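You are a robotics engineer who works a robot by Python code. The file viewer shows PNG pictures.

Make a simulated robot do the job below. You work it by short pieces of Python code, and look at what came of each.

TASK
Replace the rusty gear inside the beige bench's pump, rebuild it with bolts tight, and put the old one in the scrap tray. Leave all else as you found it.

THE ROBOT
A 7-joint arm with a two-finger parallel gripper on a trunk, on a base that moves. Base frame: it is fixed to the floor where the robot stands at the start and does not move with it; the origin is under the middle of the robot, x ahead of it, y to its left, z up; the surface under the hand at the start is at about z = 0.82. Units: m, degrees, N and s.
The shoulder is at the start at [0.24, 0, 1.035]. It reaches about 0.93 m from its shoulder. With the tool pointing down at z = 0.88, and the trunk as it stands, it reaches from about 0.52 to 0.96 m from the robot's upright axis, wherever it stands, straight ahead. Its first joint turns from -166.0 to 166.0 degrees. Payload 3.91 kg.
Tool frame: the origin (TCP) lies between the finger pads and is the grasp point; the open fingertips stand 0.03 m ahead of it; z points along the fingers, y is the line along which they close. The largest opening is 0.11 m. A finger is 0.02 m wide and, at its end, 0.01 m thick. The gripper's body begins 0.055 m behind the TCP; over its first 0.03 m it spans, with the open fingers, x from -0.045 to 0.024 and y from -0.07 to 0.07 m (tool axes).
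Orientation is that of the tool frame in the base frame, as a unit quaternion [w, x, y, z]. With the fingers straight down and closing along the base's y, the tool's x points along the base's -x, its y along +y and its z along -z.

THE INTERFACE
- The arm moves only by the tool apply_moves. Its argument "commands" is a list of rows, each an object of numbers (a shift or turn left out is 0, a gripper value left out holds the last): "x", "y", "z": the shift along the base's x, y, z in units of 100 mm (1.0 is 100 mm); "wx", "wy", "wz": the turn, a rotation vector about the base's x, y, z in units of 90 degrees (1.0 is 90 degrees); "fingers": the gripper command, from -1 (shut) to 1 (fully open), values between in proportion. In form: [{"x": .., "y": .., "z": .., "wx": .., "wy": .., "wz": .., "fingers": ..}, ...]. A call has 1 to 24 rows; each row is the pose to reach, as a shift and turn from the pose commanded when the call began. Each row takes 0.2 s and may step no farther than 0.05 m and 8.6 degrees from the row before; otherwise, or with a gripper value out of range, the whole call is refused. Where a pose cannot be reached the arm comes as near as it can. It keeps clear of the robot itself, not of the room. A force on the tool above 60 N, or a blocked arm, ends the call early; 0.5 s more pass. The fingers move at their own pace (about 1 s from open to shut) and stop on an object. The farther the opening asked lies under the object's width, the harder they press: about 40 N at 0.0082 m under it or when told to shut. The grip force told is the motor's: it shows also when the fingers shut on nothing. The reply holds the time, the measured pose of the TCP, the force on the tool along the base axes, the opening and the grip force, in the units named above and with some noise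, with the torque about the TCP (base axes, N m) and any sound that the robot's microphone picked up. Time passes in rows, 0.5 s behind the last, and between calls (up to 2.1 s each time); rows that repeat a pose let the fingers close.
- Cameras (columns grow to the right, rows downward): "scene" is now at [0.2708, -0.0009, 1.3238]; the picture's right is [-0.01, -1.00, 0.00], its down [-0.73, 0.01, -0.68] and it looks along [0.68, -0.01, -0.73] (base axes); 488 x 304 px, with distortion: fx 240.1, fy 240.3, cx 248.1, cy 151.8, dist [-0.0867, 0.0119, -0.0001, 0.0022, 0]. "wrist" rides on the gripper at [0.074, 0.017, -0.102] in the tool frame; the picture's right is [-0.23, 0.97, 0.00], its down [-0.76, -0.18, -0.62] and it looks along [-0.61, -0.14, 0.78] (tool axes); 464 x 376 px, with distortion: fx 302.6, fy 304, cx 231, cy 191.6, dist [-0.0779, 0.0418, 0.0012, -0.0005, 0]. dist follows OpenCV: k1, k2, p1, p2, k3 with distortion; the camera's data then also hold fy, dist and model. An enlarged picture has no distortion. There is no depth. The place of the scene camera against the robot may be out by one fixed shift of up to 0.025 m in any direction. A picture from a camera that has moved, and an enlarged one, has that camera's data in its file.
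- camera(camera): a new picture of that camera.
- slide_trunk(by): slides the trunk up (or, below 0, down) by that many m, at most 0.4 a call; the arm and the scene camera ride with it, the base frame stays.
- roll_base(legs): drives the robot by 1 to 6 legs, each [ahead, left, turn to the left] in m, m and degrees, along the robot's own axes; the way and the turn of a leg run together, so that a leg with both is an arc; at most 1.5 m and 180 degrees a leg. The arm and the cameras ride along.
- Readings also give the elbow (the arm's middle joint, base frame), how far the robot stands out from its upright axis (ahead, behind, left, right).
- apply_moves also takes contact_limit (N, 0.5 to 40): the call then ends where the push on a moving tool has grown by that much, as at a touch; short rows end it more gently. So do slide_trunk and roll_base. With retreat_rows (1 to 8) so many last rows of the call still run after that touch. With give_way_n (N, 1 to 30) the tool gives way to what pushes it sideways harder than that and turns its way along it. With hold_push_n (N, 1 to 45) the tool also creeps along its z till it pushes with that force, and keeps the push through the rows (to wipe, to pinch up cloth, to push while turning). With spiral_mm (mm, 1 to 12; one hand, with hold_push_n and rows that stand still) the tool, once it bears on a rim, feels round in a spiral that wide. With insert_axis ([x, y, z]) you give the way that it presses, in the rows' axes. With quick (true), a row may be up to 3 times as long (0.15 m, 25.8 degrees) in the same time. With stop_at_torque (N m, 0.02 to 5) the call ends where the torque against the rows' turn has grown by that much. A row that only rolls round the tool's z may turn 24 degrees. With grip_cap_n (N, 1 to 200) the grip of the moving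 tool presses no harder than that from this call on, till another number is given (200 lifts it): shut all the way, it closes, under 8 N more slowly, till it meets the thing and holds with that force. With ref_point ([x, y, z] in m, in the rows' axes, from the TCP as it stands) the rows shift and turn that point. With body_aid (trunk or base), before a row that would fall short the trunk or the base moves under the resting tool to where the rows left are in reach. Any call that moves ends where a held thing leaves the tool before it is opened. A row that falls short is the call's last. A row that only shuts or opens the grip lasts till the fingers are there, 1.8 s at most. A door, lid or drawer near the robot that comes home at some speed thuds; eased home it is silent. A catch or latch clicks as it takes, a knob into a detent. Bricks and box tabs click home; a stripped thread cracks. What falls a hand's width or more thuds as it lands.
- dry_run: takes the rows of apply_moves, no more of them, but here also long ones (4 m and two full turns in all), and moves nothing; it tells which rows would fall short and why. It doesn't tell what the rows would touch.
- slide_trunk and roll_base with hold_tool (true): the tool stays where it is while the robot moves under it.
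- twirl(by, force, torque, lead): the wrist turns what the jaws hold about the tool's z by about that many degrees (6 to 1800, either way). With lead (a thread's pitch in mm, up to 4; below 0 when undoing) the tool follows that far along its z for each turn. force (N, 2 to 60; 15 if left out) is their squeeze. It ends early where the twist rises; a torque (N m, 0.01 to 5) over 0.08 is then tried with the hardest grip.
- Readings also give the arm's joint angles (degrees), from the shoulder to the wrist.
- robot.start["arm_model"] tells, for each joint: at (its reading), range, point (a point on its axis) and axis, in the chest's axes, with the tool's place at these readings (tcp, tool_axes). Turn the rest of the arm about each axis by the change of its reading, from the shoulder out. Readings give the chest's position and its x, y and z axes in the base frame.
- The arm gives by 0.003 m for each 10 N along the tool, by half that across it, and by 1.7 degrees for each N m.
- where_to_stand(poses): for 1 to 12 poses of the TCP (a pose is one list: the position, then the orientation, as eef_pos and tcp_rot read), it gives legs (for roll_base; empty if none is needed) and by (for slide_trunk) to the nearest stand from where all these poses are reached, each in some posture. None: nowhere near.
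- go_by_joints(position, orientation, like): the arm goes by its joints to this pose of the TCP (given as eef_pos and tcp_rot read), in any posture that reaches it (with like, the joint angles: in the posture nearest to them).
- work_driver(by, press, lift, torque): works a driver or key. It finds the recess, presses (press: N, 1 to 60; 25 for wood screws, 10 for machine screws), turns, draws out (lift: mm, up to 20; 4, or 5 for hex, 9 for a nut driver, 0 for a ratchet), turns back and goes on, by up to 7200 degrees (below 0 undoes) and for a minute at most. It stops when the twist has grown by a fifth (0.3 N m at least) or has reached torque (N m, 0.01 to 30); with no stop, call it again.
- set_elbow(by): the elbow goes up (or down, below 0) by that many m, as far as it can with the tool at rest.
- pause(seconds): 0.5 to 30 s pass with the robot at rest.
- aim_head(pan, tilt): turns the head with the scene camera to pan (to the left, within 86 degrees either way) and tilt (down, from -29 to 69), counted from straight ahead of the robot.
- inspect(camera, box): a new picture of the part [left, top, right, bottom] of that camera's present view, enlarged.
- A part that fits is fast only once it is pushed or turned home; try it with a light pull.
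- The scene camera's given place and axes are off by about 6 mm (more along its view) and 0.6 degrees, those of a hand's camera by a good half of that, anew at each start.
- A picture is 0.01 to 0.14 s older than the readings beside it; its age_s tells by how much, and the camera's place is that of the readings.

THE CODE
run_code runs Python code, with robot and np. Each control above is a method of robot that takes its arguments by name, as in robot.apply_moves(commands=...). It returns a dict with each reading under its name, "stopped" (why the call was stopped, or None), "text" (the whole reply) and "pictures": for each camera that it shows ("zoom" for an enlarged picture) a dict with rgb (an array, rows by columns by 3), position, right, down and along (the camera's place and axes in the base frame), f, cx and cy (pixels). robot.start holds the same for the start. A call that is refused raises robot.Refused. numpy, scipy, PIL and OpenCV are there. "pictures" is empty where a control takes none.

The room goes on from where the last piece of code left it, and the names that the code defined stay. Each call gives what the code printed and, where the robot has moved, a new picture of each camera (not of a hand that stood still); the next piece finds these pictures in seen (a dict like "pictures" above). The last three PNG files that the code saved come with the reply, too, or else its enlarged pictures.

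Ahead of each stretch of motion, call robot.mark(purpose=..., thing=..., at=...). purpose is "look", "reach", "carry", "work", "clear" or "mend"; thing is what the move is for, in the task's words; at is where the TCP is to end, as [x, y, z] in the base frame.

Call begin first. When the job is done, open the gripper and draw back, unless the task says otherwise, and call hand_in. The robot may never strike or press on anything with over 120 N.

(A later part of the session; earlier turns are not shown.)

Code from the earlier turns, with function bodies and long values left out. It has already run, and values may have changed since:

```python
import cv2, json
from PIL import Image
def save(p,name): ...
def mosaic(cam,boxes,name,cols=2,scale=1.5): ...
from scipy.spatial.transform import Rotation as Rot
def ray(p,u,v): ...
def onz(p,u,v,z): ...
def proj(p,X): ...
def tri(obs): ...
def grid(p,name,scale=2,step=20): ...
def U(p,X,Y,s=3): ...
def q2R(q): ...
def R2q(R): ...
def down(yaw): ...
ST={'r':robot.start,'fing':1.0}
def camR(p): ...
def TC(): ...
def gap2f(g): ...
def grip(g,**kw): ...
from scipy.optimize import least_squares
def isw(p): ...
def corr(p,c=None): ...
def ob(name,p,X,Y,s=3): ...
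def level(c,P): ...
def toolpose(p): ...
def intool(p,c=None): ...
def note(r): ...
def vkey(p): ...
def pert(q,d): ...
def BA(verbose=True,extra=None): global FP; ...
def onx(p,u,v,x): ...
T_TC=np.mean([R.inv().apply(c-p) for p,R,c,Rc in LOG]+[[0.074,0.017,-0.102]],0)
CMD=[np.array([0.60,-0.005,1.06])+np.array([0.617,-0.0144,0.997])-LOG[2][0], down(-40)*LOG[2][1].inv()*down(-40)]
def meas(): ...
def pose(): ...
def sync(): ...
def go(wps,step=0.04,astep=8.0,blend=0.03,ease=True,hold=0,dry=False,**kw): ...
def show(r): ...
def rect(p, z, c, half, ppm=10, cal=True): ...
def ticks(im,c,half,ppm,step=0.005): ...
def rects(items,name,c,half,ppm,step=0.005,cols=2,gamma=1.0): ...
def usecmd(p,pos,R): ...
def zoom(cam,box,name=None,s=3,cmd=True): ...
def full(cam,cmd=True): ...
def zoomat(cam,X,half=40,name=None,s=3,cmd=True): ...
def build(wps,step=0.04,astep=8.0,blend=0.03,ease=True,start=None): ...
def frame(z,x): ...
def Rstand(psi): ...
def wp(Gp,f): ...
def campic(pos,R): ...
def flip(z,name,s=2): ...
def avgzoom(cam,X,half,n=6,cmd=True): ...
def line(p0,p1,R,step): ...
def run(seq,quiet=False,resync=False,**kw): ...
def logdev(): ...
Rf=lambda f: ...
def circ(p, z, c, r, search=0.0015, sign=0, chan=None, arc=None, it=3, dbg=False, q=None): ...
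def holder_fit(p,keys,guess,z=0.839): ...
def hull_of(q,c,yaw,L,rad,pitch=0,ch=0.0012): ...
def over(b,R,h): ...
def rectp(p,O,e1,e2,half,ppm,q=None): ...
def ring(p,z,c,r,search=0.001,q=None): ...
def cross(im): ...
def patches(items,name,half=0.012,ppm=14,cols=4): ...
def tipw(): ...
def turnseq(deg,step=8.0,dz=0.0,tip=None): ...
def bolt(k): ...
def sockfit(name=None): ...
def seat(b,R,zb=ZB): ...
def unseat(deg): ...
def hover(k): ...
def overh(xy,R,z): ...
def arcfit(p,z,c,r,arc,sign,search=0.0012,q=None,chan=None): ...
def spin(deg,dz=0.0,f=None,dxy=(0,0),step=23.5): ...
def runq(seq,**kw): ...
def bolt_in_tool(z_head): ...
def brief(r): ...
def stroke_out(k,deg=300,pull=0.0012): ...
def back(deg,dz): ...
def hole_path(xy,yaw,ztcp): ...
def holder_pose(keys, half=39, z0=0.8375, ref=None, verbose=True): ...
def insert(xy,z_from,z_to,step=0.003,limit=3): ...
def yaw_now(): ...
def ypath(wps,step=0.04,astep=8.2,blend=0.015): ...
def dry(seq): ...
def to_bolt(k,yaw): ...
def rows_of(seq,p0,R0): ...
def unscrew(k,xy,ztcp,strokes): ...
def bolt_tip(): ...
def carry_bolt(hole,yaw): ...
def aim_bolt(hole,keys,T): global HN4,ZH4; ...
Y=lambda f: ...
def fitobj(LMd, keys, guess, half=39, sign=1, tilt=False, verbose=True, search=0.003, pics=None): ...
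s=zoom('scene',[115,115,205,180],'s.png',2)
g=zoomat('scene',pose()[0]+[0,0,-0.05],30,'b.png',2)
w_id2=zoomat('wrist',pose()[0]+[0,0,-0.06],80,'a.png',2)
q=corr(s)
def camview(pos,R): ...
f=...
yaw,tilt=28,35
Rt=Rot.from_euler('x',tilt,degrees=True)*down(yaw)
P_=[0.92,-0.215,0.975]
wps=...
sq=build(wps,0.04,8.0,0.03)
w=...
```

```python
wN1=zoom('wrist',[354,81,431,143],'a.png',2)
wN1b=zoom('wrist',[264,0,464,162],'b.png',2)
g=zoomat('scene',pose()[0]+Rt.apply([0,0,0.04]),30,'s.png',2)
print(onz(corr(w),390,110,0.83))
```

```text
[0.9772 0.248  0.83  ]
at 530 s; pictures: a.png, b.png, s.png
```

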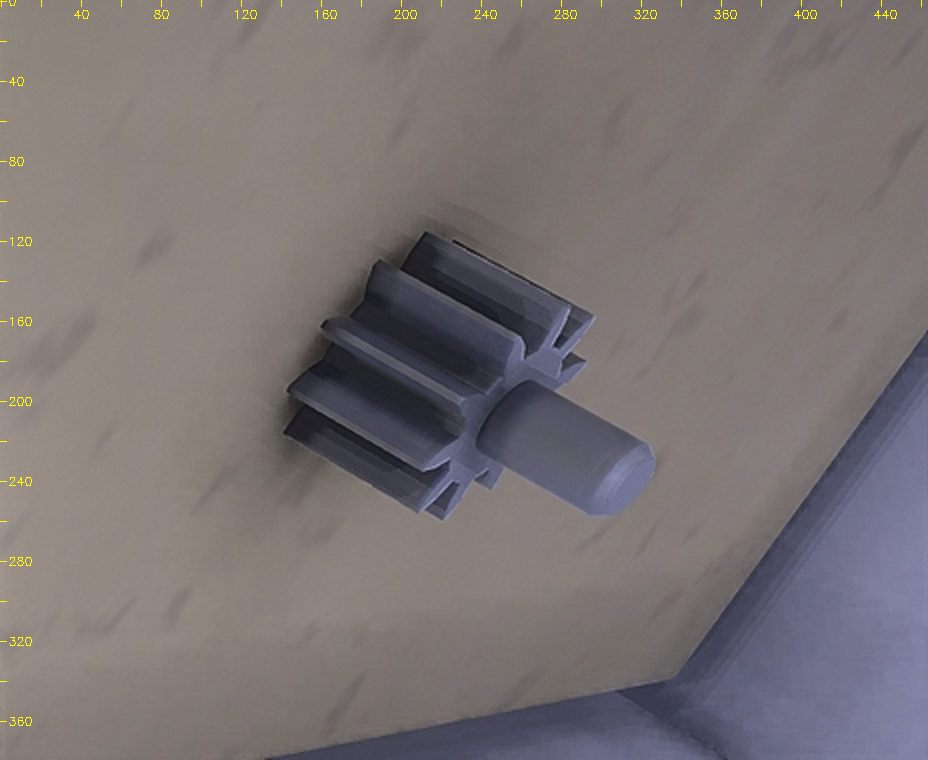

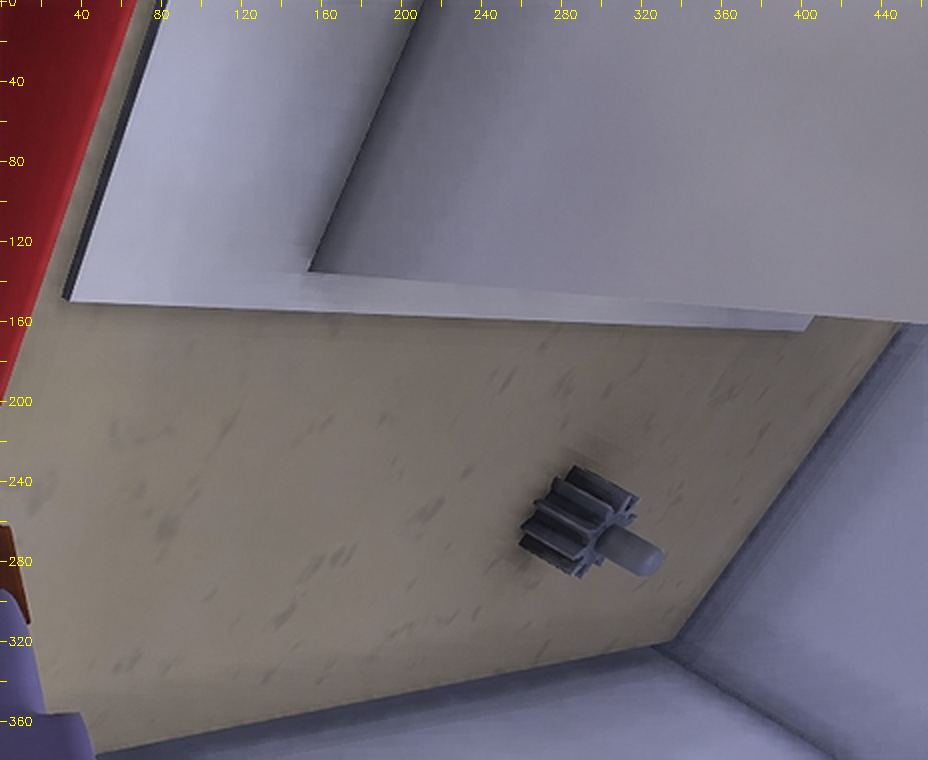

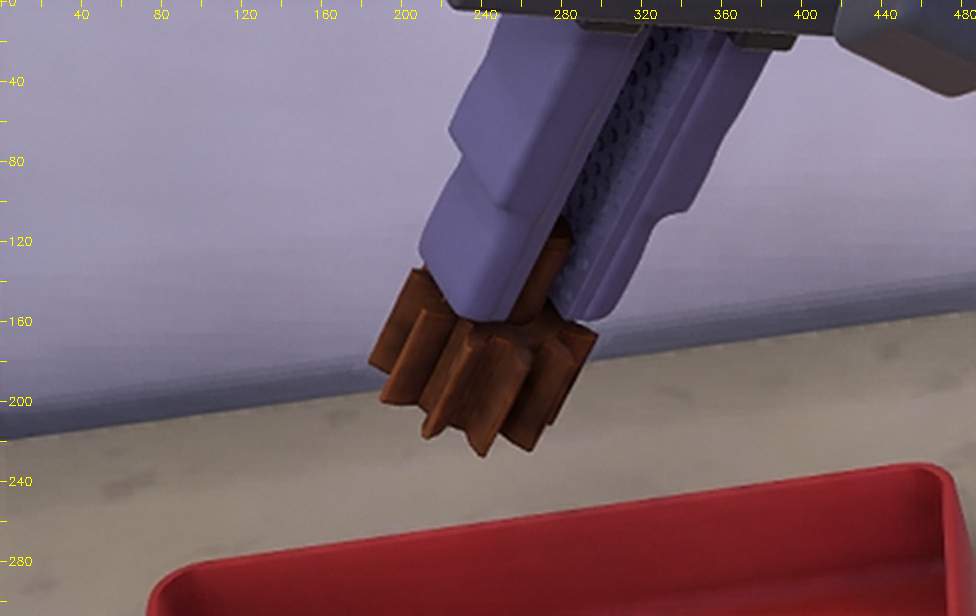

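```python
q=corr(wN1)
tipsB=[(427,232),(378,260),(323,324),(287,391),(285,433)]
for X,Y in tipsB: print('bottom tip',onz(*U(q,X,Y,2),0.819).round(4))
for z in (0.857,0.859,0.861): print('stub top',z,onz(*U(q,629,484,2),z).round(4))
print('corner',onz(*U(q,675,679,2),0.819).round(4))
qb=corr(wN1b)
for n,(X,Y),z in [('plate corner',(68,301),0.822),('plate far corner',(804,330),0.822),('gusset foot',(309,271),0.822),('gusset foot2',(425,0),0.822),('table back',(100,752),0.819),('table left',(900,325),0.819)]:
    print(n,onz(*U(qb,X,Y,2),z).round(4))
gf=onz(*U(qb,309,271,2),0.822)
o,d=ray(*U(qb,927,324,2)); print('gusset edge at its y',o+d*(gf[1]-o[1])/d[1])
print(ST['r']['text'])
am=robot.start['arm_model']; print(am)
sS=zoom('scene',[0,85,150,240],'s.png',2)
```

```text
bottom tip [0.9619 0.2475 0.819 ]
bottom tip [0.9663 0.2377 0.819 ]
bottom tip [0.9764 0.2329 0.819 ]
bottom tip [0.9874 0.2345 0.819 ]
bottom tip [0.9948 0.2421 0.819 ]
stub top 0.857 [0.984  0.2711 0.857 ]
stub top 0.859 [0.9825 0.2652 0.859 ]
stub top 0.861 [0.9811 0.2593 0.861 ]
corner [1.0617 0.4741 0.819 ]
plate corner [ 0.9173 -0.0524  0.822 ]
plate far corner [0.9036 0.3617 0.822 ]
gusset foot [0.9046 0.0301 0.822 ]
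gusset foot2 [0.8441 0.0276 0.822 ]
table back [1.0617 0.0393 0.819 ]
table left [0.8973 0.469  0.819 ]
gusset edge at its y [0.8652 0.0301 0.9544]
clock: 529.7
eef_pos: [0.9196, -0.2142, 0.9752]
tcp_rot: [0.072, -0.231, 0.925, 0.292]
force: [0.3, 0.4, -1.5]
ft_torque: [-0.05, -0.02, 0.01]
finger_gap: 0.0113
finger_force: 40.0
joint angles: [30.4, 72.2, -61.3, 70.2, -88.3, 89.6, -172.5]
elbow: [0.609, -0.4809, 1.0431]
joints allow a turn about the tool's z of: [340.0, 0.0]
trunk travel left (down, up): [-0.652, 0.031]
robot x, y, heading: [0.0511, -0.3337, 0.2]
stands out: [0.92, 0.34, 0.34, 0.34]
chest position: [0.1906, -0.3322, 1.1348]
chest axes: [[1.0, 0.0014, 0.0002], [-0.0014, 1.0, 0.0001], [-0.0002, -0.0001, 1.0]]
head pan, tilt: [-11.9, 46.9]
{'at': [52.05, 109.68, -50.38, 116.43, -51.91, 112.8, -100.47], 'range': [[-164.0, 164.0], [-66.0, 124.0], [-147.0, 147.0], [2.0, 147.0], [-164.0, 164.0], [-115.0, 115.0], [-172.0, 172.0]], 'point': [[0.1, 0.0, 0.1], [0.1, 0.0, 0.0], [0.1625, -0.0802, 0.0364], [0.3252, -0.2446, 0.1424], [0.3703, -0.1536, 0.2072], [0.4114, 0.0683, 0.3021], [0.4114, 0.0683, 0.2321]], 'axis': [[0.0, 0.0, -1.0], [-0.7886, -0.6149, 0.0], [0.579, -0.7425, 0.3368], [-0.6624, -0.1875, 0.7253], [0.168, 0.9064, 0.3877], [-0.9832, 0.1823, -0.0002], [0.0003, 0.0001, -1.0]], 'slides': [False, False, False, False, False, False, False], 'tcp': [0.4115, 0.0683, 0.0971], 'tool_axes': [[-1.0, 0.0005, -0.0003], [0.0005, 1.0, 0.0001], [0.0003, 0.0001, -1.0]]}
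at 530 s; pictures: s.png
```

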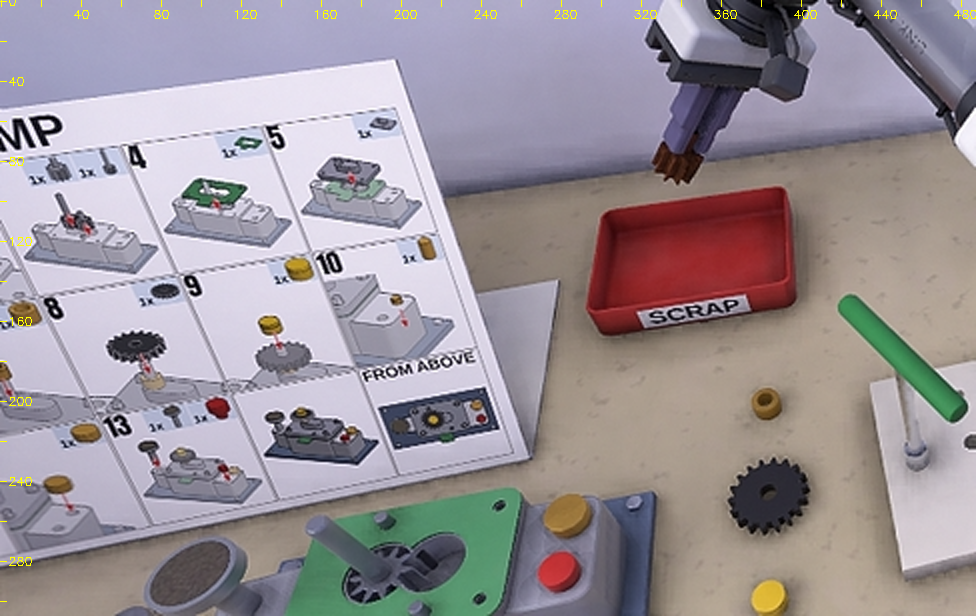

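```python
AM=robot.start['arm_model']
def fk(q,chest=None,axes=None):
    # returns per-joint (point,axis) and tcp pose, plus link transforms
    chest=np.array(ST['r']['chest position']) if chest is None else np.array(chest)
    A=np.array(ST['r']['chest axes']).T if axes is None else axes
    Rc=A.copy(); tc=chest.copy(); pts=[];axs=[];Ts=[]
    for i in range(7):
        pt=np.array(AM['point'][i]); ax=np.array(AM['axis'][i]); ax=ax/np.linalg.norm(ax)
        pts.append(Rc@pt+tc); axs.append(Rc@ax)
        Ri=Rot.from_rotvec(ax*np.radians(q[i]-AM['at'][i])).as_matrix()
        tc=tc+Rc@(pt-Ri@pt); Rc=Rc@Ri; Ts.append((Rc.copy(),tc.copy()))
    return np.array(pts),np.array(axs),Rc@np.array(AM['tcp'])+tc,Rot.from_matrix(Rc@np.array(AM['tool_axes']).T),Ts
qj=ST['r']['joint angles']; pts,axs,tp,tR,Ts=fk(qj)
print(pts.round(4),tp,ST['r']['eef_pos'],np.degrees((tR*pose()[1].inv()).magnitude()))
print('upper',np.linalg.norm(pts[3]-pts[1]),'fore',np.linalg.norm(pts[5]-pts[3]))
qs=corr(sS)
b=onz(*U(qs,530,460,2),0.822); print('sheet bottom right',b)
o,d=ray(*U(qs,397,60,2))
for y in (-0.05,-0.053,-0.056): print('top right',o+d*(y-o[1])/d[1])
z=zoom('scene',[130,20,310,215]); im=cv2.resize(np.asarray(z['rgb']).astype(np.uint8),None,fx=2.5,fy=2.5,interpolation=cv2.INTER_CUBIC); qz=corr(z)
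uv=(proj(qz,np.vstack([pts,tp]))+.5)*2.5-.5
for a,b_ in zip(uv[1:-1],uv[2:]): cv2.line(im,tuple(a.astype(int)),tuple(b_.astype(int)),(255,0,0),1)
for i in (3,4,5,6):
    dist=(pts[i]-qz['position'])@qz['along']; cv2.circle(im,tuple(uv[i].astype(int)),int(0.05/dist*qz['f']*2.5),(0,255,0),1)
Image.fromarray(im).save('s.png')
```

```text
[[ 0.2906 -0.3321  1.2348]
 [ 0.2906 -0.3321  1.1348]
 [ 0.3794 -0.384   1.1018]
 [ 0.6066 -0.481   1.0409]
 [ 0.7208 -0.4499  1.063 ]
 [ 0.9202 -0.3324  1.143 ]
 [ 0.9201 -0.2923  1.0857]] [ 0.9201 -0.2149  0.9751] [0.9196, -0.2142, 0.9752] 0.03024979545145073
upper 0.3616927837826889 fore 0.36171982024175453
sheet bottom right [ 0.7231 -0.0579  0.822 ]
top right [ 0.8797 -0.05    1.0783]
top right [ 0.874  -0.053   1.0815]
top right [ 0.8684 -0.056   1.0848]
at 530 s; pictures: s.png
```

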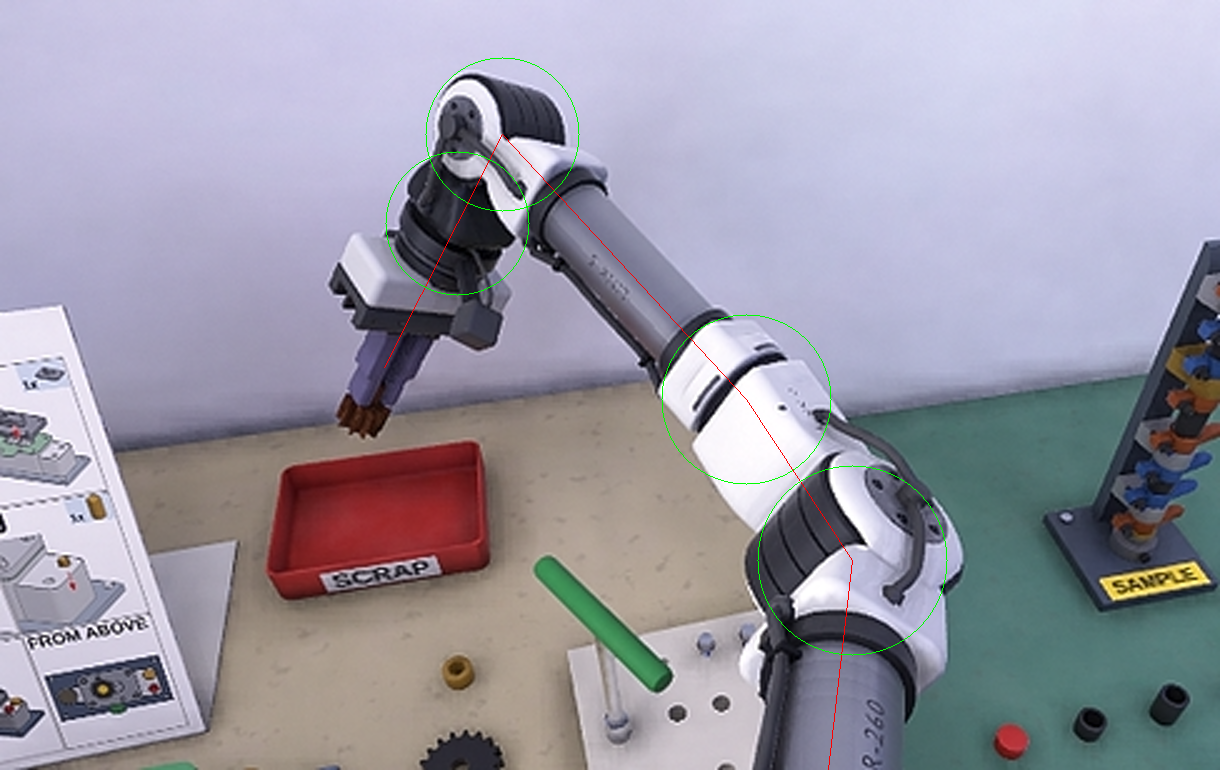

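```python
LO=np.array([a for a,b in AM['range']]); HI=np.array([b for a,b in AM['range']])
def swivel(pts):
    S,E,W=pts[1],pts[3],pts[5]; n=(W-S)/np.linalg.norm(W-S); u=np.array([0,0,1.])-n*n[2]; u/=np.linalg.norm(u); v=np.cross(n,u)  # v = to the right
    e=E-S; return np.degrees(np.arctan2(e@v,e@u))
def ik(pos,R,sw,q0,chest=None,axes=None):
    def res(q):
        pts,axs,tp,tR,_=fk(q,chest,axes); return np.r_[(tp-pos)*1000,np.degrees((tR*R.inv()).as_rotvec())*5,(swivel(pts)-sw)*2]
    s=least_squares(res,q0); pts=fk(s.x,chest,axes)[0]; return s.x,pts,np.abs(s.fun).max()
print('now swivel',swivel(pts))
q=np.array(qj); p,R=pose()
for sw in (100,85,70,55,40,25,10,0):
    q,P_,e=ik(p,R,sw,q); print(sw,q.round(0),P_[3].round(3),round(e,2))
print('tray')
q=np.array(qj)
for sw in (100,85,70,55,40,25,10,0):
    q,P_,e=ik(np.array([0.905,-0.18,0.88]),down(0),sw,q); print(sw,q.round(0),P_[3].round(3),round(e,2))
print('new gear')
def chest_at(x,y,h=0,z=1.1348):
    A=Rot.from_euler('z',h,degrees=True).as_matrix(); return np.array([x,y,z])+A@[0.1395,0,0],A
for bx,by,cz in [(0.051,0.08,1.1348),(0.085,0.08,1.1348),(0.085,0.08,1.16),(0.085,-0.02,1.16),(0.085,-0.1,1.16)]:
    c,A=chest_at(bx,by,0,cz); q=np.array([0,60,0,70,0,70,-180.])
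    for sw in (0,20,40):
        q,P_,e=ik(np.array([0.979,0.25,0.8775]),down(0),sw,q,c,A)
        F0,F1=P_[4],P_[5]; ts=np.linspace(0,1,200)[:,None]; L=F0+(F1-F0)*ts
        dd=np.hypot(L[:,0]-0.862,L[:,2]-1.085); print(bx,by,cz,sw,q.round(0),P_[3].round(3),round(e,2),'axis-edge',dd.min().round(3))
```

```text
now swivel 123.37511404090354
100 [  35.   85.  -81.   70.  -69.   76. -175.] [ 0.606 -0.508  1.108] 0.0
85 [  35.   93.  -94.   70.  -55.   69. -179.] [ 0.605 -0.51   1.154] 0.0
70 [  34.  102. -106.   70.  -40.   62. -186.] [ 0.604 -0.5    1.2  ] 0.0
55 [  30.  110. -119.   70.  -24.   58. -194.] [ 0.604 -0.478  1.241] 0.0
40 [  25.  117. -134.   70.   -6.   56. -204.] [ 0.603 -0.447  1.275] 0.0
25 [  17.  122. -150.   70.   12.   56. -215.] [ 0.603 -0.408  1.3  ] 0.0
10 [   7.  125. -168.   70.   30.   59. -224.] [ 0.603 -0.363  1.314] 0.0
0 [   0.  126. -180.   70.   40.   62. -229.] [ 0.603 -0.332  1.317] 0.0
tray
100 [  20.   81.  -84.   68. -101.   92. -132.] [ 0.637 -0.422  1.08 ] 0.0
85 [  20.   89.  -97.   68.  -88.   83. -132.] [ 0.64  -0.423  1.125] 0.0
70 [  18.   97. -109.   68.  -76.   75. -133.] [ 0.641 -0.413  1.169] 0.0
55 [  15.  105. -122.   68.  -62.   67. -136.] [ 0.639 -0.392  1.209] 0.0
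40 [   9.  111. -137.   68.  -47.   60. -142.] [ 0.635 -0.362  1.242] 0.0
25 [   2.  116. -152.   68.  -31.   55. -149.] [ 0.627 -0.324  1.267] 0.0
10 [  -7.  119. -169.   68.  -13.   52. -159.] [ 0.618 -0.282  1.28 ] 0.0
0 [ -14.  120. -180.   68.    0.   51. -166.] [ 0.611 -0.253  1.283] 0.0
new gear
0.051 0.08 1.1348 0 [ -14.  102.  180.   32. -360.   70. -166.] [0.639 0.166 1.175] 0.0 axis-edge 0.04
0.051 0.08 1.1348 20 [  -8.  101.  200.   32. -381.   71. -160.] [0.645 0.144 1.171] 0.0 axis-edge 0.039
0.051 0.08 1.1348 40 [  -3.   98.  220.   32. -402.   73. -155.] [0.649 0.124 1.159] 0.0 axis-edge 0.034
0.085 0.08 1.1348 0 [ -15.  112. -180.   52.    0.   60. -165.] [0.661 0.167 1.234] 0.0 axis-edge 0.058
0.085 0.08 1.1348 20 [  -5.  110. -159.   52.  -23.   61. -156.] [0.671 0.126 1.227] 0.0 axis-edge 0.058
0.085 0.08 1.1348 40 [   2.  105. -138.   52.  -44.   66. -148.] [0.679 0.089 1.205] 0.0 axis-edge 0.052
0.085 0.08 1.16 0 [ -15.  109. -180.   51.    0.   58. -165.] [0.665 0.169 1.243] 0.0 axis-edge 0.061
0.085 0.08 1.16 20 [  -6.  107. -159.   51.  -23.   60. -156.] [0.675 0.128 1.236] 0.0 axis-edge 0.061
0.085 0.08 1.16 40 [   2.  103. -139.   51.  -45.   65. -148.] [0.682 0.091 1.215] 0.0 axis-edge 0.055
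0.085 -0.02 1.16 0 [ -22.   99.  180.   31. -360.   68. -158.] [0.658 0.118 1.184] 0.0 axis-edge 0.044
0.085 -0.02 1.16 20 [ -17.   99.  200.   31. -381.   69. -152.] [0.666 0.097 1.181] 0.0 axis-edge 0.044
0.085 -0.02 1.16 40 [ -12.   96.  220.   31. -402.   72. -147.] [0.672 0.079 1.17 ] 0.0 axis-edge 0.04
0.085 -0.1 1.16 0 [ -33.   82.   64.   11. -243.   84. -157.] [0.642 0.07  1.122] 13.29 axis-edge 0.005
0.085 -0.1 1.16 20 [ -33.   82.   65.   11. -243.   84. -157.] [0.642 0.07  1.122] 13.29 axis-edge 0.005
0.085 -0.1 1.16 40 [ -33.   82.   66.   11. -245.   84. -157.] [0.642 0.07  1.122] 13.29 axis-edge 0.006
at 530 s; pictures: none, as the robot has not moved
```

```python
tgt=np.array([0.905,-0.18,0.945]); Rg=down(-10)
q1,P_,e=ik(tgt,Rg,40,np.array([9,111,-137,68,-47,60,-142.])); print(q1.round(1),e)
q0=np.array(qj)
for s_ in np.linspace(0,1,9):
    P_,_,tp,tR,_=fk(q0+(q1-q0)*s_); print(tp.round(3),'gear',(tp+tR.apply([0,0,0.058])).round(3),'cam',(tp+tR.apply(T_TC)).round(3),'elbow',P_[3].round(3),'wrist',P_[5].round(3))
def quat(R):
    x,y,z,w_=R.as_quat(); return [float(w_),float(x),float(y),float(z)]
# face width of the held gear, from the wrist view
qt=intool(w_id2)
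for nm,(X,Y) in [('tip top L',(281,458)),('tip bot L',(298,338)),('tip top R',(655,455)),('tip bot R',(633,335))]:
    o,d=ray(*U(qt,X,Y,2)); 
    ts=np.linspace(0.1,0.22,2000); L=o+d*ts[:,None]; rr=np.hypot(L[:,0],L[:,1]); i=np.where(np.diff(np.sign(rr-0.0175)))[0]
    print(nm,(L[i]*1000).round(1),rr.min())
```

```text
[  10.3  117.  -133.9   69.1  -44.9   65.5 -132.5] 6.38378239159465e-13
[ 0.92  -0.215  0.975] gear [ 0.92  -0.182  0.928] cam [ 0.847 -0.29   1.047] elbow [ 0.607 -0.481  1.041] wrist [ 0.92  -0.332  1.143]
[ 0.907 -0.174  0.969] gear [ 0.904 -0.144  0.919] cam [ 0.84  -0.244  1.05 ] elbow [ 0.62  -0.468  1.07 ] wrist [ 0.918 -0.278  1.145]
[ 0.894 -0.144  0.958] gear [ 0.889 -0.119  0.906] cam [ 0.83  -0.206  1.048] elbow [ 0.629 -0.454  1.1  ] wrist [ 0.913 -0.234  1.141]
[ 0.884 -0.127  0.945] gear [ 0.877 -0.106  0.891] cam [ 0.822 -0.177  1.044] elbow [ 0.636 -0.439  1.129] wrist [ 0.908 -0.2    1.135]
[ 0.877 -0.121  0.934] gear [ 0.87  -0.105  0.878] cam [ 0.815 -0.158  1.038] elbow [ 0.64  -0.424  1.159] wrist [ 0.903 -0.177  1.129]
[ 0.876 -0.124  0.926] gear [ 0.869 -0.113  0.869] cam [ 0.813 -0.146  1.034] elbow [ 0.64  -0.409  1.189] wrist [ 0.9   -0.165  1.125]
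[ 0.88  -0.137  0.924] gear [ 0.875 -0.129  0.866] cam [ 0.815 -0.141  1.033] elbow [ 0.637 -0.394  1.218] wrist [ 0.9   -0.162  1.126]
[ 0.89  -0.156  0.93 ] gear [ 0.887 -0.152  0.872] cam [ 0.823 -0.143  1.036] elbow [ 0.631 -0.379  1.247] wrist [ 0.902 -0.168  1.134]
[ 0.905 -0.18   0.945] gear [ 0.905 -0.18   0.887] cam [ 0.835 -0.151  1.047] elbow [ 0.622 -0.366  1.276] wrist [ 0.905 -0.18   1.15 ]
tip top L [] 0.017613460128037904
tip bot L [] 0.017738125834289596
tip top R [] 0.0176531906568822
tip bot R [] 0.017918246756472724
at 530 s; pictures: none, as the robot has not moved
```

```python
for nm,(X,Y) in [('tip top L',(281,458)),('tip bot L',(298,338)),('tip top R',(655,455)),('tip bot R',(633,335))]:
    o,d=ray(*U(qt,X,Y,2)); L=o+d*ts[:,None]; rr=np.hypot(L[:,0],L[:,1]); print(nm,(L[rr.argmin()]*1000).round(1))
for nm,(X,Y) in [('front top',(466,326)),('front bot',(463,221))]:
    o,d=ray(*U(qt,X,Y,2)); L=o+d*ts[:,None]; rr=np.hypot(L[:,0],L[:,1]); i=np.where(np.diff(np.sign(rr-0.0177)))[0]; print(nm,(L[i[0]]*1000).round(1))
sq=build([([0.905,-0.185,0.96],down(-10),None)],0.04,8.0,0.03)
if dry(sq):
    r=run(sq); print(r['joint angles'],r['elbow'])
    r=note(robot.set_elbow(by=float(1.27-r['elbow'][2]))); show(r); print(r['joint angles'],r['elbow'],swivel(fk(r['joint angles'])[0]))
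```

```text
tip top L [  7.1 -16.1  38.3]
tip bot L [  7.1 -16.2  64.7]
tip top R [ 0.7 17.6 36.7]
tip bot R [ 0.7 17.9 62.6]
front top [17.4  3.5 34.9]
front bot [17.4  3.5 59.4]
8 rows: every row is in reach
t 531.7 p [ 0.9046 -0.1822  0.9609] ypr [-9.87  0.01 -0.11] dev [-0.4  2.8  0.9] [-0.11  0.01  0.13] F [0.8, 0.5, -1.0] T [0.01, 0.03, 0.03] gap 0.0113 40.1
   | joints allow a turn about the tool's z of: [300.0, -50.0]
[19.9, 83.5, -75.5, 69.3, -101.4, 101.2, -122.7] [0.6399, -0.4214, 1.1023]
t 533.3 p [ 0.9045 -0.1824  0.961 ] ypr [-9.76  0.11  0.01] dev [-0.5  2.6  1. ] [0.01 0.11 0.24] F [1.0, -0.2, -2.2] T [-0.02, -0.01, -0.01] gap 0.0113 40.2
[15.0, 113.8, -123.0, 69.3, -54.2, 71.1, -129.2] [0.6251, -0.3907, 1.2614] 50.202767462444946
at 533 s; pictures: scene, wrist
```

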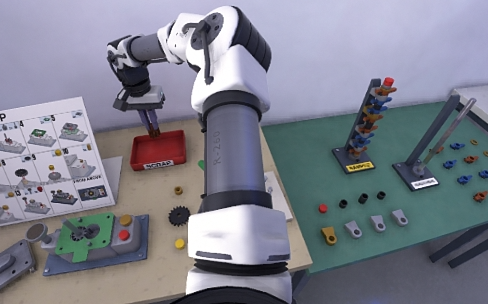

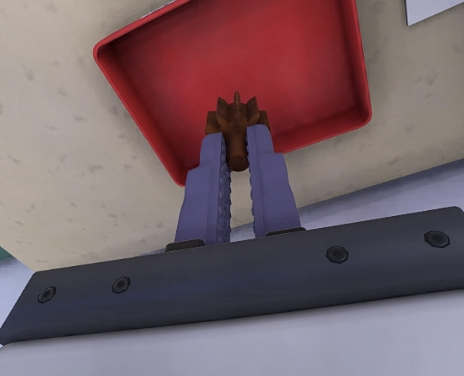

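```python
p,R=pose()
r=run(build([([0.905,-0.185,0.891],R,None)],0.03,8.0,0.03))
r=run(line(pose()[0],[0.905,-0.185,0.877],R,0.003),contact_limit=3)
print(pose()[0],r['joint angles'],r['elbow'],swivel(fk(r['joint angles'])[0]))
```

```text
t 534.5 p [ 0.905  -0.1828  0.8919] ypr [-9.76  0.11  0.01] dev [0.  2.2 0.9] [0.01 0.11 0.24] F [0.8, 0.0, -1.6] T [-0.03, -0.02, -0.01] gap 0.0113 39.9
   | joints allow a turn about the tool's z of: [310.0, -50.0]
t 536.1 p [ 0.9051 -0.1838  0.8823] ypr [-9.76  0.11  0.01] dev [0.1 1.2 0. ] [0.01 0.11 0.24] F [-0.4, -0.8, 0.2] T [0.0, -0.01, 0.0] gap 0.0113 40.3
   | joints allow a turn about the tool's z of: [310.0, -50.0] | stopped in row 5: the force on the tool changed by as much as was asked; the commanded pose now lies on the row's line, as far along as the tool got
[ 0.905  -0.185   0.8823] [15.9, 104.0, -120.1, 68.7, -64.4, 68.5, -126.1] [0.6393, -0.399, 1.2029] 57.34577567352457
at 536 s; pictures: scene, wrist
```

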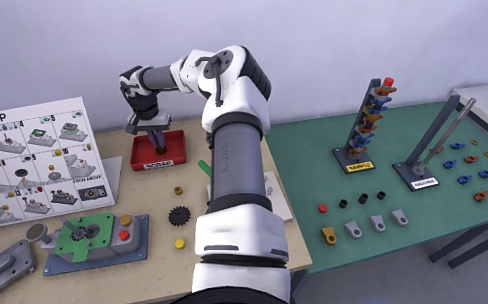

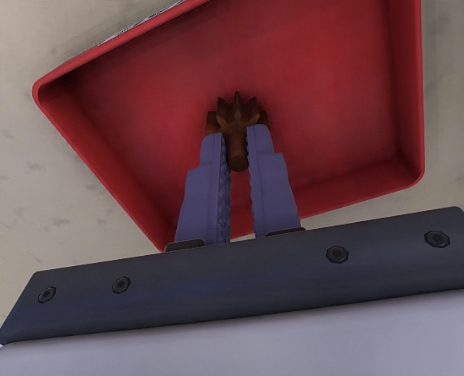

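```python
robot.mark(purpose="clear",thing="rusty gear in the scrap tray",at=[0.935,-0.18,1.06])
r=grip(0.034)
p,R=pose()
sq=build([(p+[0,0,0.04],R,None),([0.935,-0.18,1.06],down(-15),None)],0.04,8.0,0.03)
if dry(sq):
    r=run(sq); print(r['joint angles'],r['elbow'],swivel(fk(r['joint angles'])[0]))
    zoomat('scene',[0.905,-0.18,0.84],50,'b.png',2)
    robot.mark(purpose="look",thing="floor on the way to the new gear",at=list(map(float,pose()[0])))
    r=robot.aim_head(pan=60,tilt=55); ST['r']=r
    s=full('scene'); grid(s,'s.png',2)
```

```text
t 536.9 p [ 0.9046 -0.1837  0.8823] ypr [-9.76  0.11  0.01] dev [-0.4  1.3  0. ] [0.01 0.11 0.24] F [0.0, 0.0, 1.5] T [0.01, -0.01, 0.01] gap 0.0341 0.1
   | mean force: [-0.03, 0.08, 0.07] | joints allow a turn about the tool's z of: [310.0, -50.0]
6 rows: every row is in reach
t 538.6 p [ 0.9346 -0.1778  1.0597] ypr [-15.06  -0.03   0.23] dev [-0.4  2.2 -0.3] [ 0.23 -0.03 -0.06] F [-0.4, -0.2, 0.5] T [-0.01, -0.01, -0.03] gap 0.0341 0.0
   | joints allow a turn about the tool's z of: [310.0, -40.0]
[11.6, 114.1, -114.4, 53.7, -56.3, 86.3, -129.1] [0.6248, -0.3668, 1.2669] 57.953331584546525
at 540 s; pictures: scene, wrist, b.png, s.png
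```

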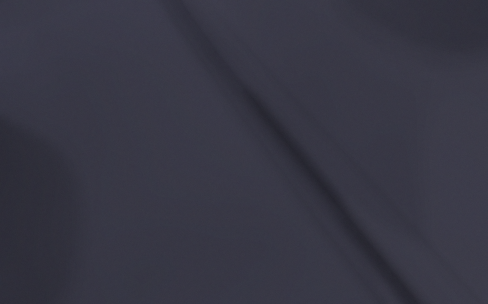

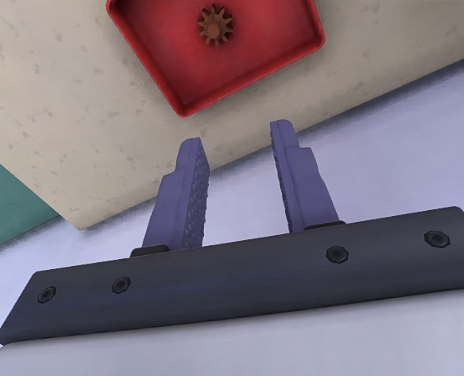

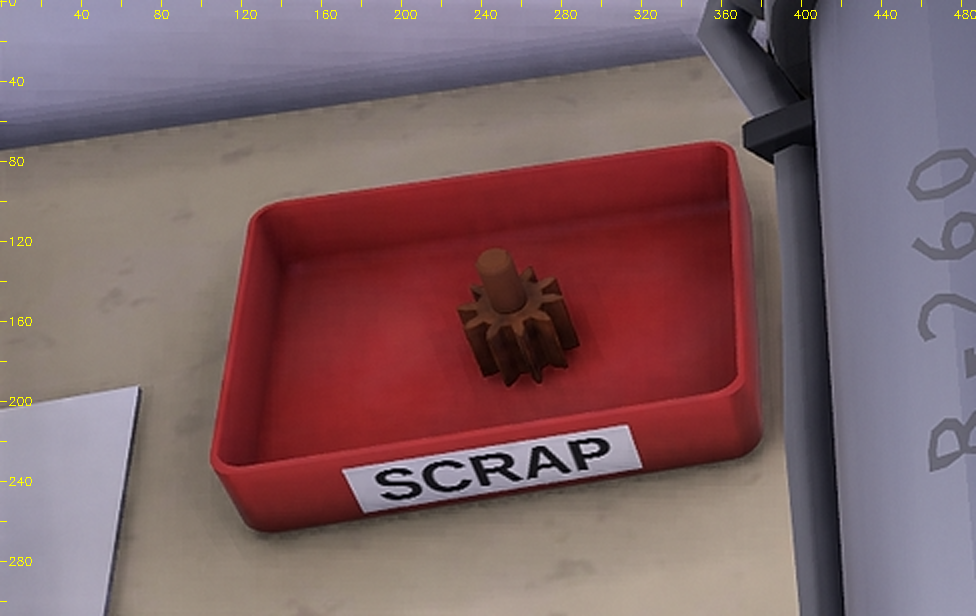

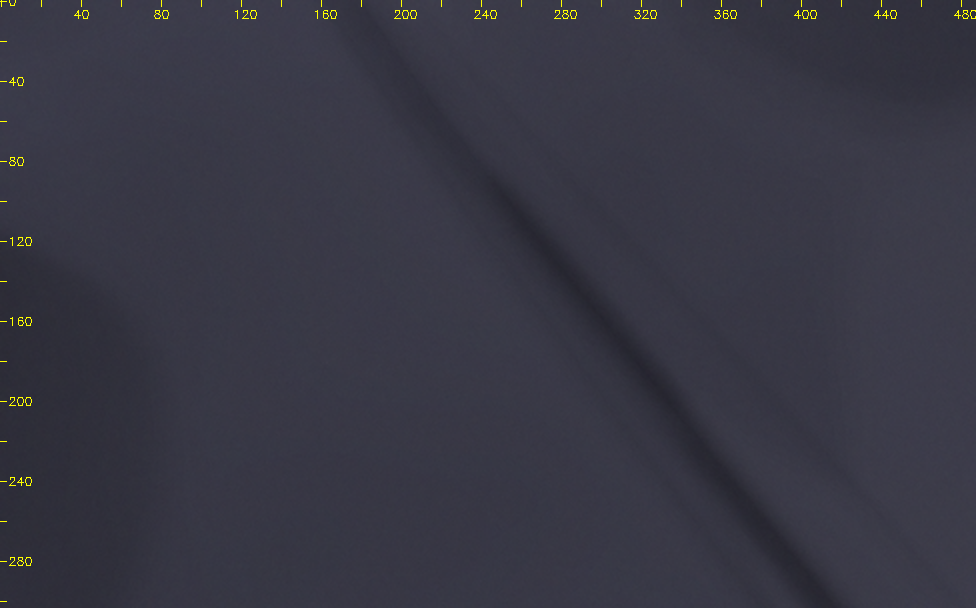

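```python
r=robot.aim_head(pan=35,tilt=45); ST['r']=r
s=full('scene'); im=cv2.resize(np.asarray(s['rgb']).astype(np.uint8),None,fx=2,fy=2,interpolation=cv2.INTER_CUBIC); qs=corr(s)
for zz,col in ((0.0,(255,0,0)),(0.35,(0,255,0))):
    th=np.linspace(0,2*np.pi,90); X=np.c_[0.105+0.34*np.cos(th),0.09+0.34*np.sin(th),np.full(90,zz)]
    for u in proj(qs,X):
        if abs(u).max()<600: cv2.circle(im,tuple((u*2).astype(int)),1,col,-1)
Image.fromarray(im).save('s.png')
```

```text
at 542 s; pictures: scene, wrist, s.png
```

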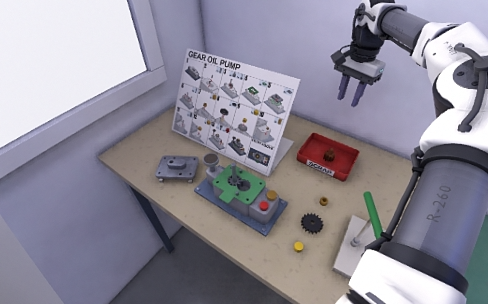

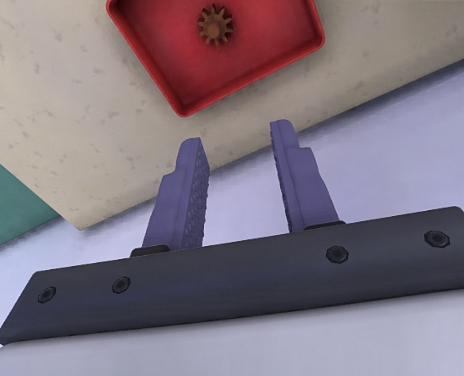

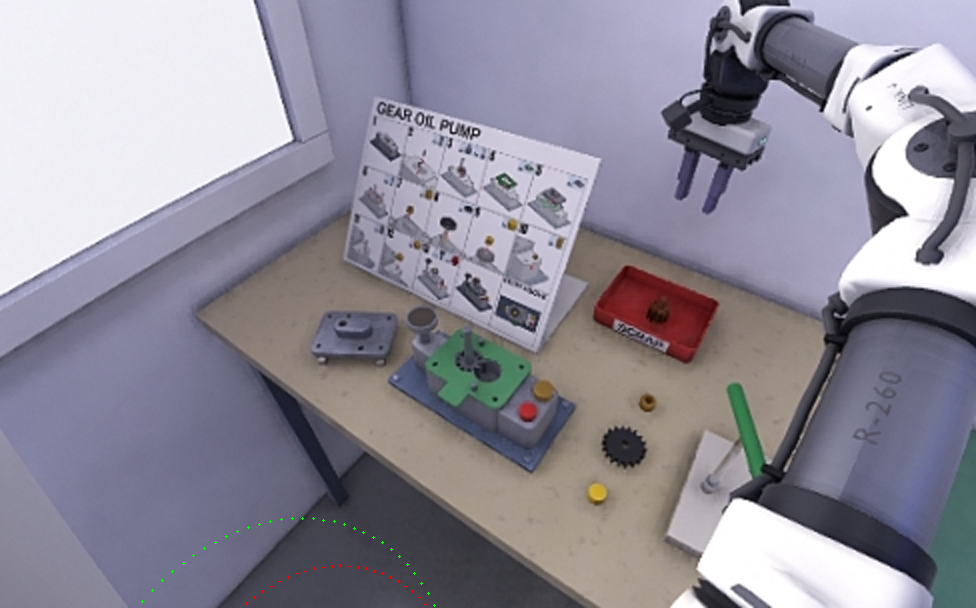

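```python
print(qs['position'])
for X,Y in [(2,432),(128,605)]:
    o,d=ray(*U(qs,X,Y,2)); print(d.round(3),[ (o+d*(z_-o[2])/d[2]).round(3).tolist() for z_ in (1.3,1.0,0.8,0.4,0)])
print('wall foot',onz(*U(qs,220,606,2),0),onz(*U(qs,365,455,2),0),'leg',onz(*U(qs,342,504,2),0))
z=zoom('scene',[0,170,215,304],'s.png',2)
print([k for k in robot.start.keys()]); print(robot.start['text'])
p0=robot.start['pictures']['scene']; Image.fromarray(cv2.resize(np.asarray(p0['rgb']).astype(np.uint8),None,fx=2,fy=2,interpolation=cv2.INTER_CUBIC)).save('b.png')
```

```text
[ 0.3011 -0.27    1.4041]
[-0.157  0.789 -0.594] [[0.274, -0.132, 1.3], [0.195, 0.266, 1.0], [0.142, 0.532, 0.8], [0.037, 1.062, 0.4], [-0.069, 1.593, 0.0]]
[-0.201  0.551 -0.81 ] [[0.275, -0.199, 1.3], [0.201, 0.005, 1.0], [0.151, 0.141, 0.8], [0.051, 0.413, 0.4], [-0.048, 0.686, 0.0]]
wall foot [0.1109 0.4804 0.    ] [0.6588 0.4758 0.    ] leg [0.5038 0.4188 0.    ]
['stopped', 'text', 'clock', 'eef_pos', 'tcp_rot', 'force', 'ft_torque', 'finger_gap', 'finger_force', 'joint angles', 'elbow', 'trunk travel left (down, up)', 'robot x, y, heading', 'stands out', 'chest position', 'chest axes', 'head pan, tilt', 'pictures', 'arm_model']
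clock: 0.0
eef_pos: [0.5517, 0.0684, 1.132]
tcp_rot: [0.0, 0.0, 1.0, 0.001]
force: [0.6, 0.1, -0.6]
ft_torque: [0.0, -0.02, -0.04]
finger_gap: 0.1099
finger_force: 0.1
joint angles: [52.1, 109.7, -50.4, 116.4, -51.9, 112.8, -100.5]
elbow: [0.4642, -0.2446, 1.1779]
trunk travel left (down, up): [-0.55, 0.132]
robot x, y, heading: [0.0003, -0.0013, 0.0]
stands out: [0.596, 0.34, 0.34, 0.34]
chest position: [0.1395, 0.0011, 1.0351]
chest axes: [[1.0, 0.0, 0.0], [0.0, 1.0, 0.0], [0.0, 0.0, 1.0]]
head pan, tilt: [-0.5, 46.9]
at 542 s; pictures: s.png, b.png
```

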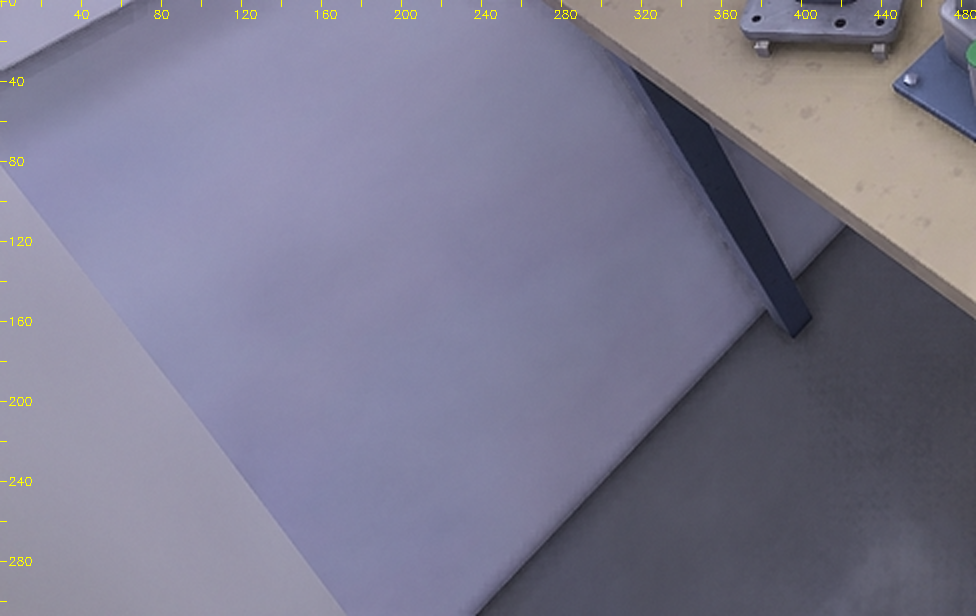

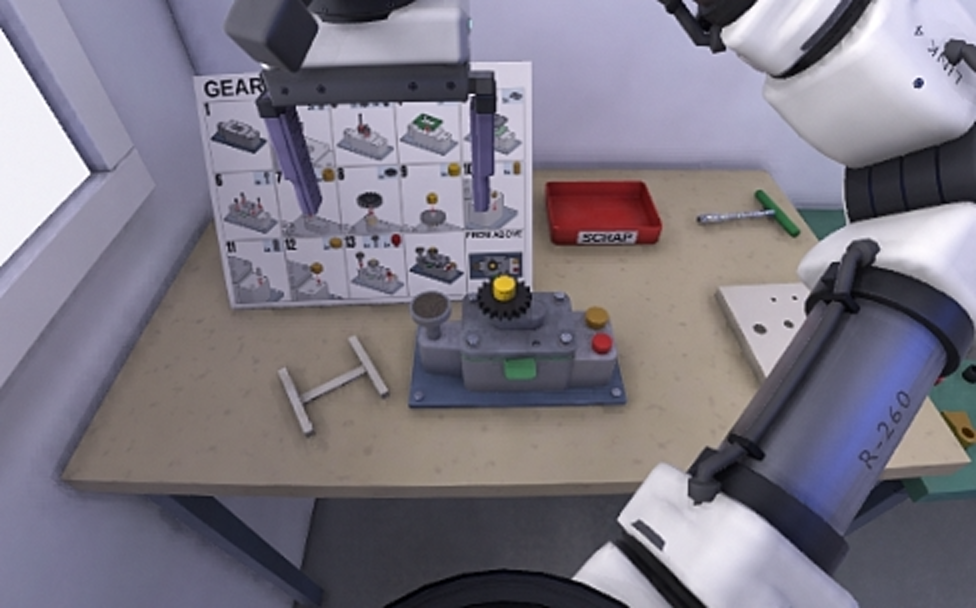

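```python
c,A=chest_at(0.12,0.085); q=np.array([0,110,-140,60,-45,65,-140.])
for sw in (33,45,55,65):
    q,P_,e=ik(np.array([0.979,0.25,0.8785]),down(-15),sw,q,c,A); L=P_[4]+(P_[5]-P_[4])*np.linspace(0,1,200)[:,None]
    dd=np.hypot(L[:,0]-0.868,L[:,2]-1.083); print(sw,q.round(0),P_[3].round(3),'axis-edge',dd.min().round(3),'at',np.linalg.norm(L[dd.argmin()]-P_[5]).round(3))
robot.mark(purpose="reach",thing="new gear behind the sheet",at=[0.979,0.25,0.879])
r=run(build([([0.908,-0.172,1.06],down(-15),None)],0.04,8.0,0.03))
B0=np.array(r['robot x, y, heading']); REL=(pose()[0].copy(),pose()[1]); print(B0)
r=note(robot.roll_base(legs=[[0.06,0.07,0],[0.009,0.349,0]])); print(r['text'])
```

```text
33 [   4.  113. -144.   66.  -39.   59. -130.] [0.703 0.083 1.248] axis-edge 0.067 at 0.102
45 [   9.  108. -132.   66.  -52.   63. -125.] [0.708 0.057 1.226] axis-edge 0.062 at 0.113
55 [  12.  104. -123.   66.  -62.   68. -121.] [0.711 0.038 1.204] axis-edge 0.055 at 0.125
65 [  15.   99. -114.   66.  -71.   73. -119.] [0.713 0.024 1.179] axis-edge 0.046 at 0.139
t 542.4 p [ 0.9078 -0.1698  1.0605] ypr [-14.93   0.01  -0.11] dev [-0.2  2.2  0.5] [-0.11  0.01  0.07] F [-0.1, 1.0, -1.0] T [-0.03, -0.01, 0.03] gap 0.0341 0.0
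   | joints allow a turn about the tool's z of: [300.0, -50.0]
[ 0.0511 -0.3336  0.2   ]
clock: 546.6
eef_pos: [0.9758, 0.2503, 1.0594]
tcp_rot: [-0.001, 0.13, 0.992, -0.001]
force: [0.3, -0.2, -0.7]
ft_torque: [0.0, 0.01, 0.0]
finger_gap: 0.0341
finger_force: 0.0
joint angles: [15.7, 114.3, -108.4, 62.6, -60.1, 86.4, -123.0]
elbow: [0.6888, 0.0321, 1.2692]
trunk travel left (down, up): [-0.648, 0.034]
robot x, y, heading: [0.1171, 0.0844, 0.4]
stands out: [0.909, 0.34, 0.34, 0.34]
chest position: [0.2579, 0.0875, 1.1329]
chest axes: [[1.0, 0.0014, 0.0001], [-0.0014, 1.0, 0.0002], [-0.0001, -0.0002, 1.0]]
head pan, tilt: [34.9, 45.0]
at 547 s; pictures: scene, wrist
```

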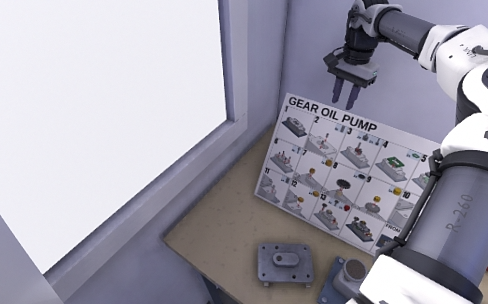

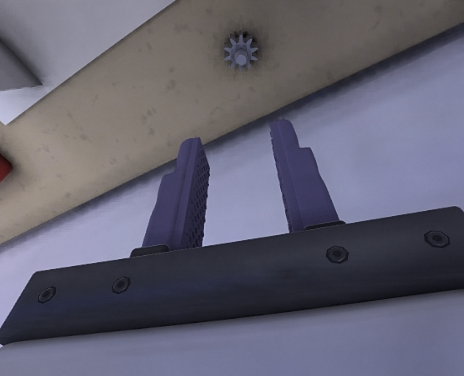

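```python
sync(); print(CMD)
CMD[0]=CMD[0]-np.array([-0.0002,0.0019,-0.0003]); CMD[1]=down(-14.95)
wN2=zoomat('wrist',[0.979,0.25,0.85],39,'a.png',2)
w=full('wrist'); qw=corr(w)
print('table back',onz(qw,400,57,0.819),onz(qw,100,205,0.819),'plate',onz(qw,100,52,0.822),onz(qw,5,123,0.822),'gusset',onz(qw,42,85,0.822))
c,r_,e=circ(wN2,0.864,[0.979,0.25,0.864],0.0045,search=0.004,it=5); print(c,r_,e)
sT=zoom('scene',[270,0,470,165],'s.png',2)
grid(w,'w.png',2)
```

```text
[array([0.976 , 0.2499, 1.0597]), Rotation.from_matrix(array([[-0.9662,  0.2577, -0.0022],
                            [ 0.2577,  0.9662, -0.0017],
                            [ 0.0017, -0.0022, -1.    ]]))]
table back [1.0688 0.4052 0.819 ] [ 1.0802 -0.0413  0.819 ] plate [0.9113 0.1163 0.822 ] [ 0.9166 -0.0507  0.822 ] gusset [0.9058 0.0308 0.822 ]
[0.9809 0.2514] 0.005034632530112257 0.0001424200708201014
at 547 s; pictures: a.png, s.png, w.png
```

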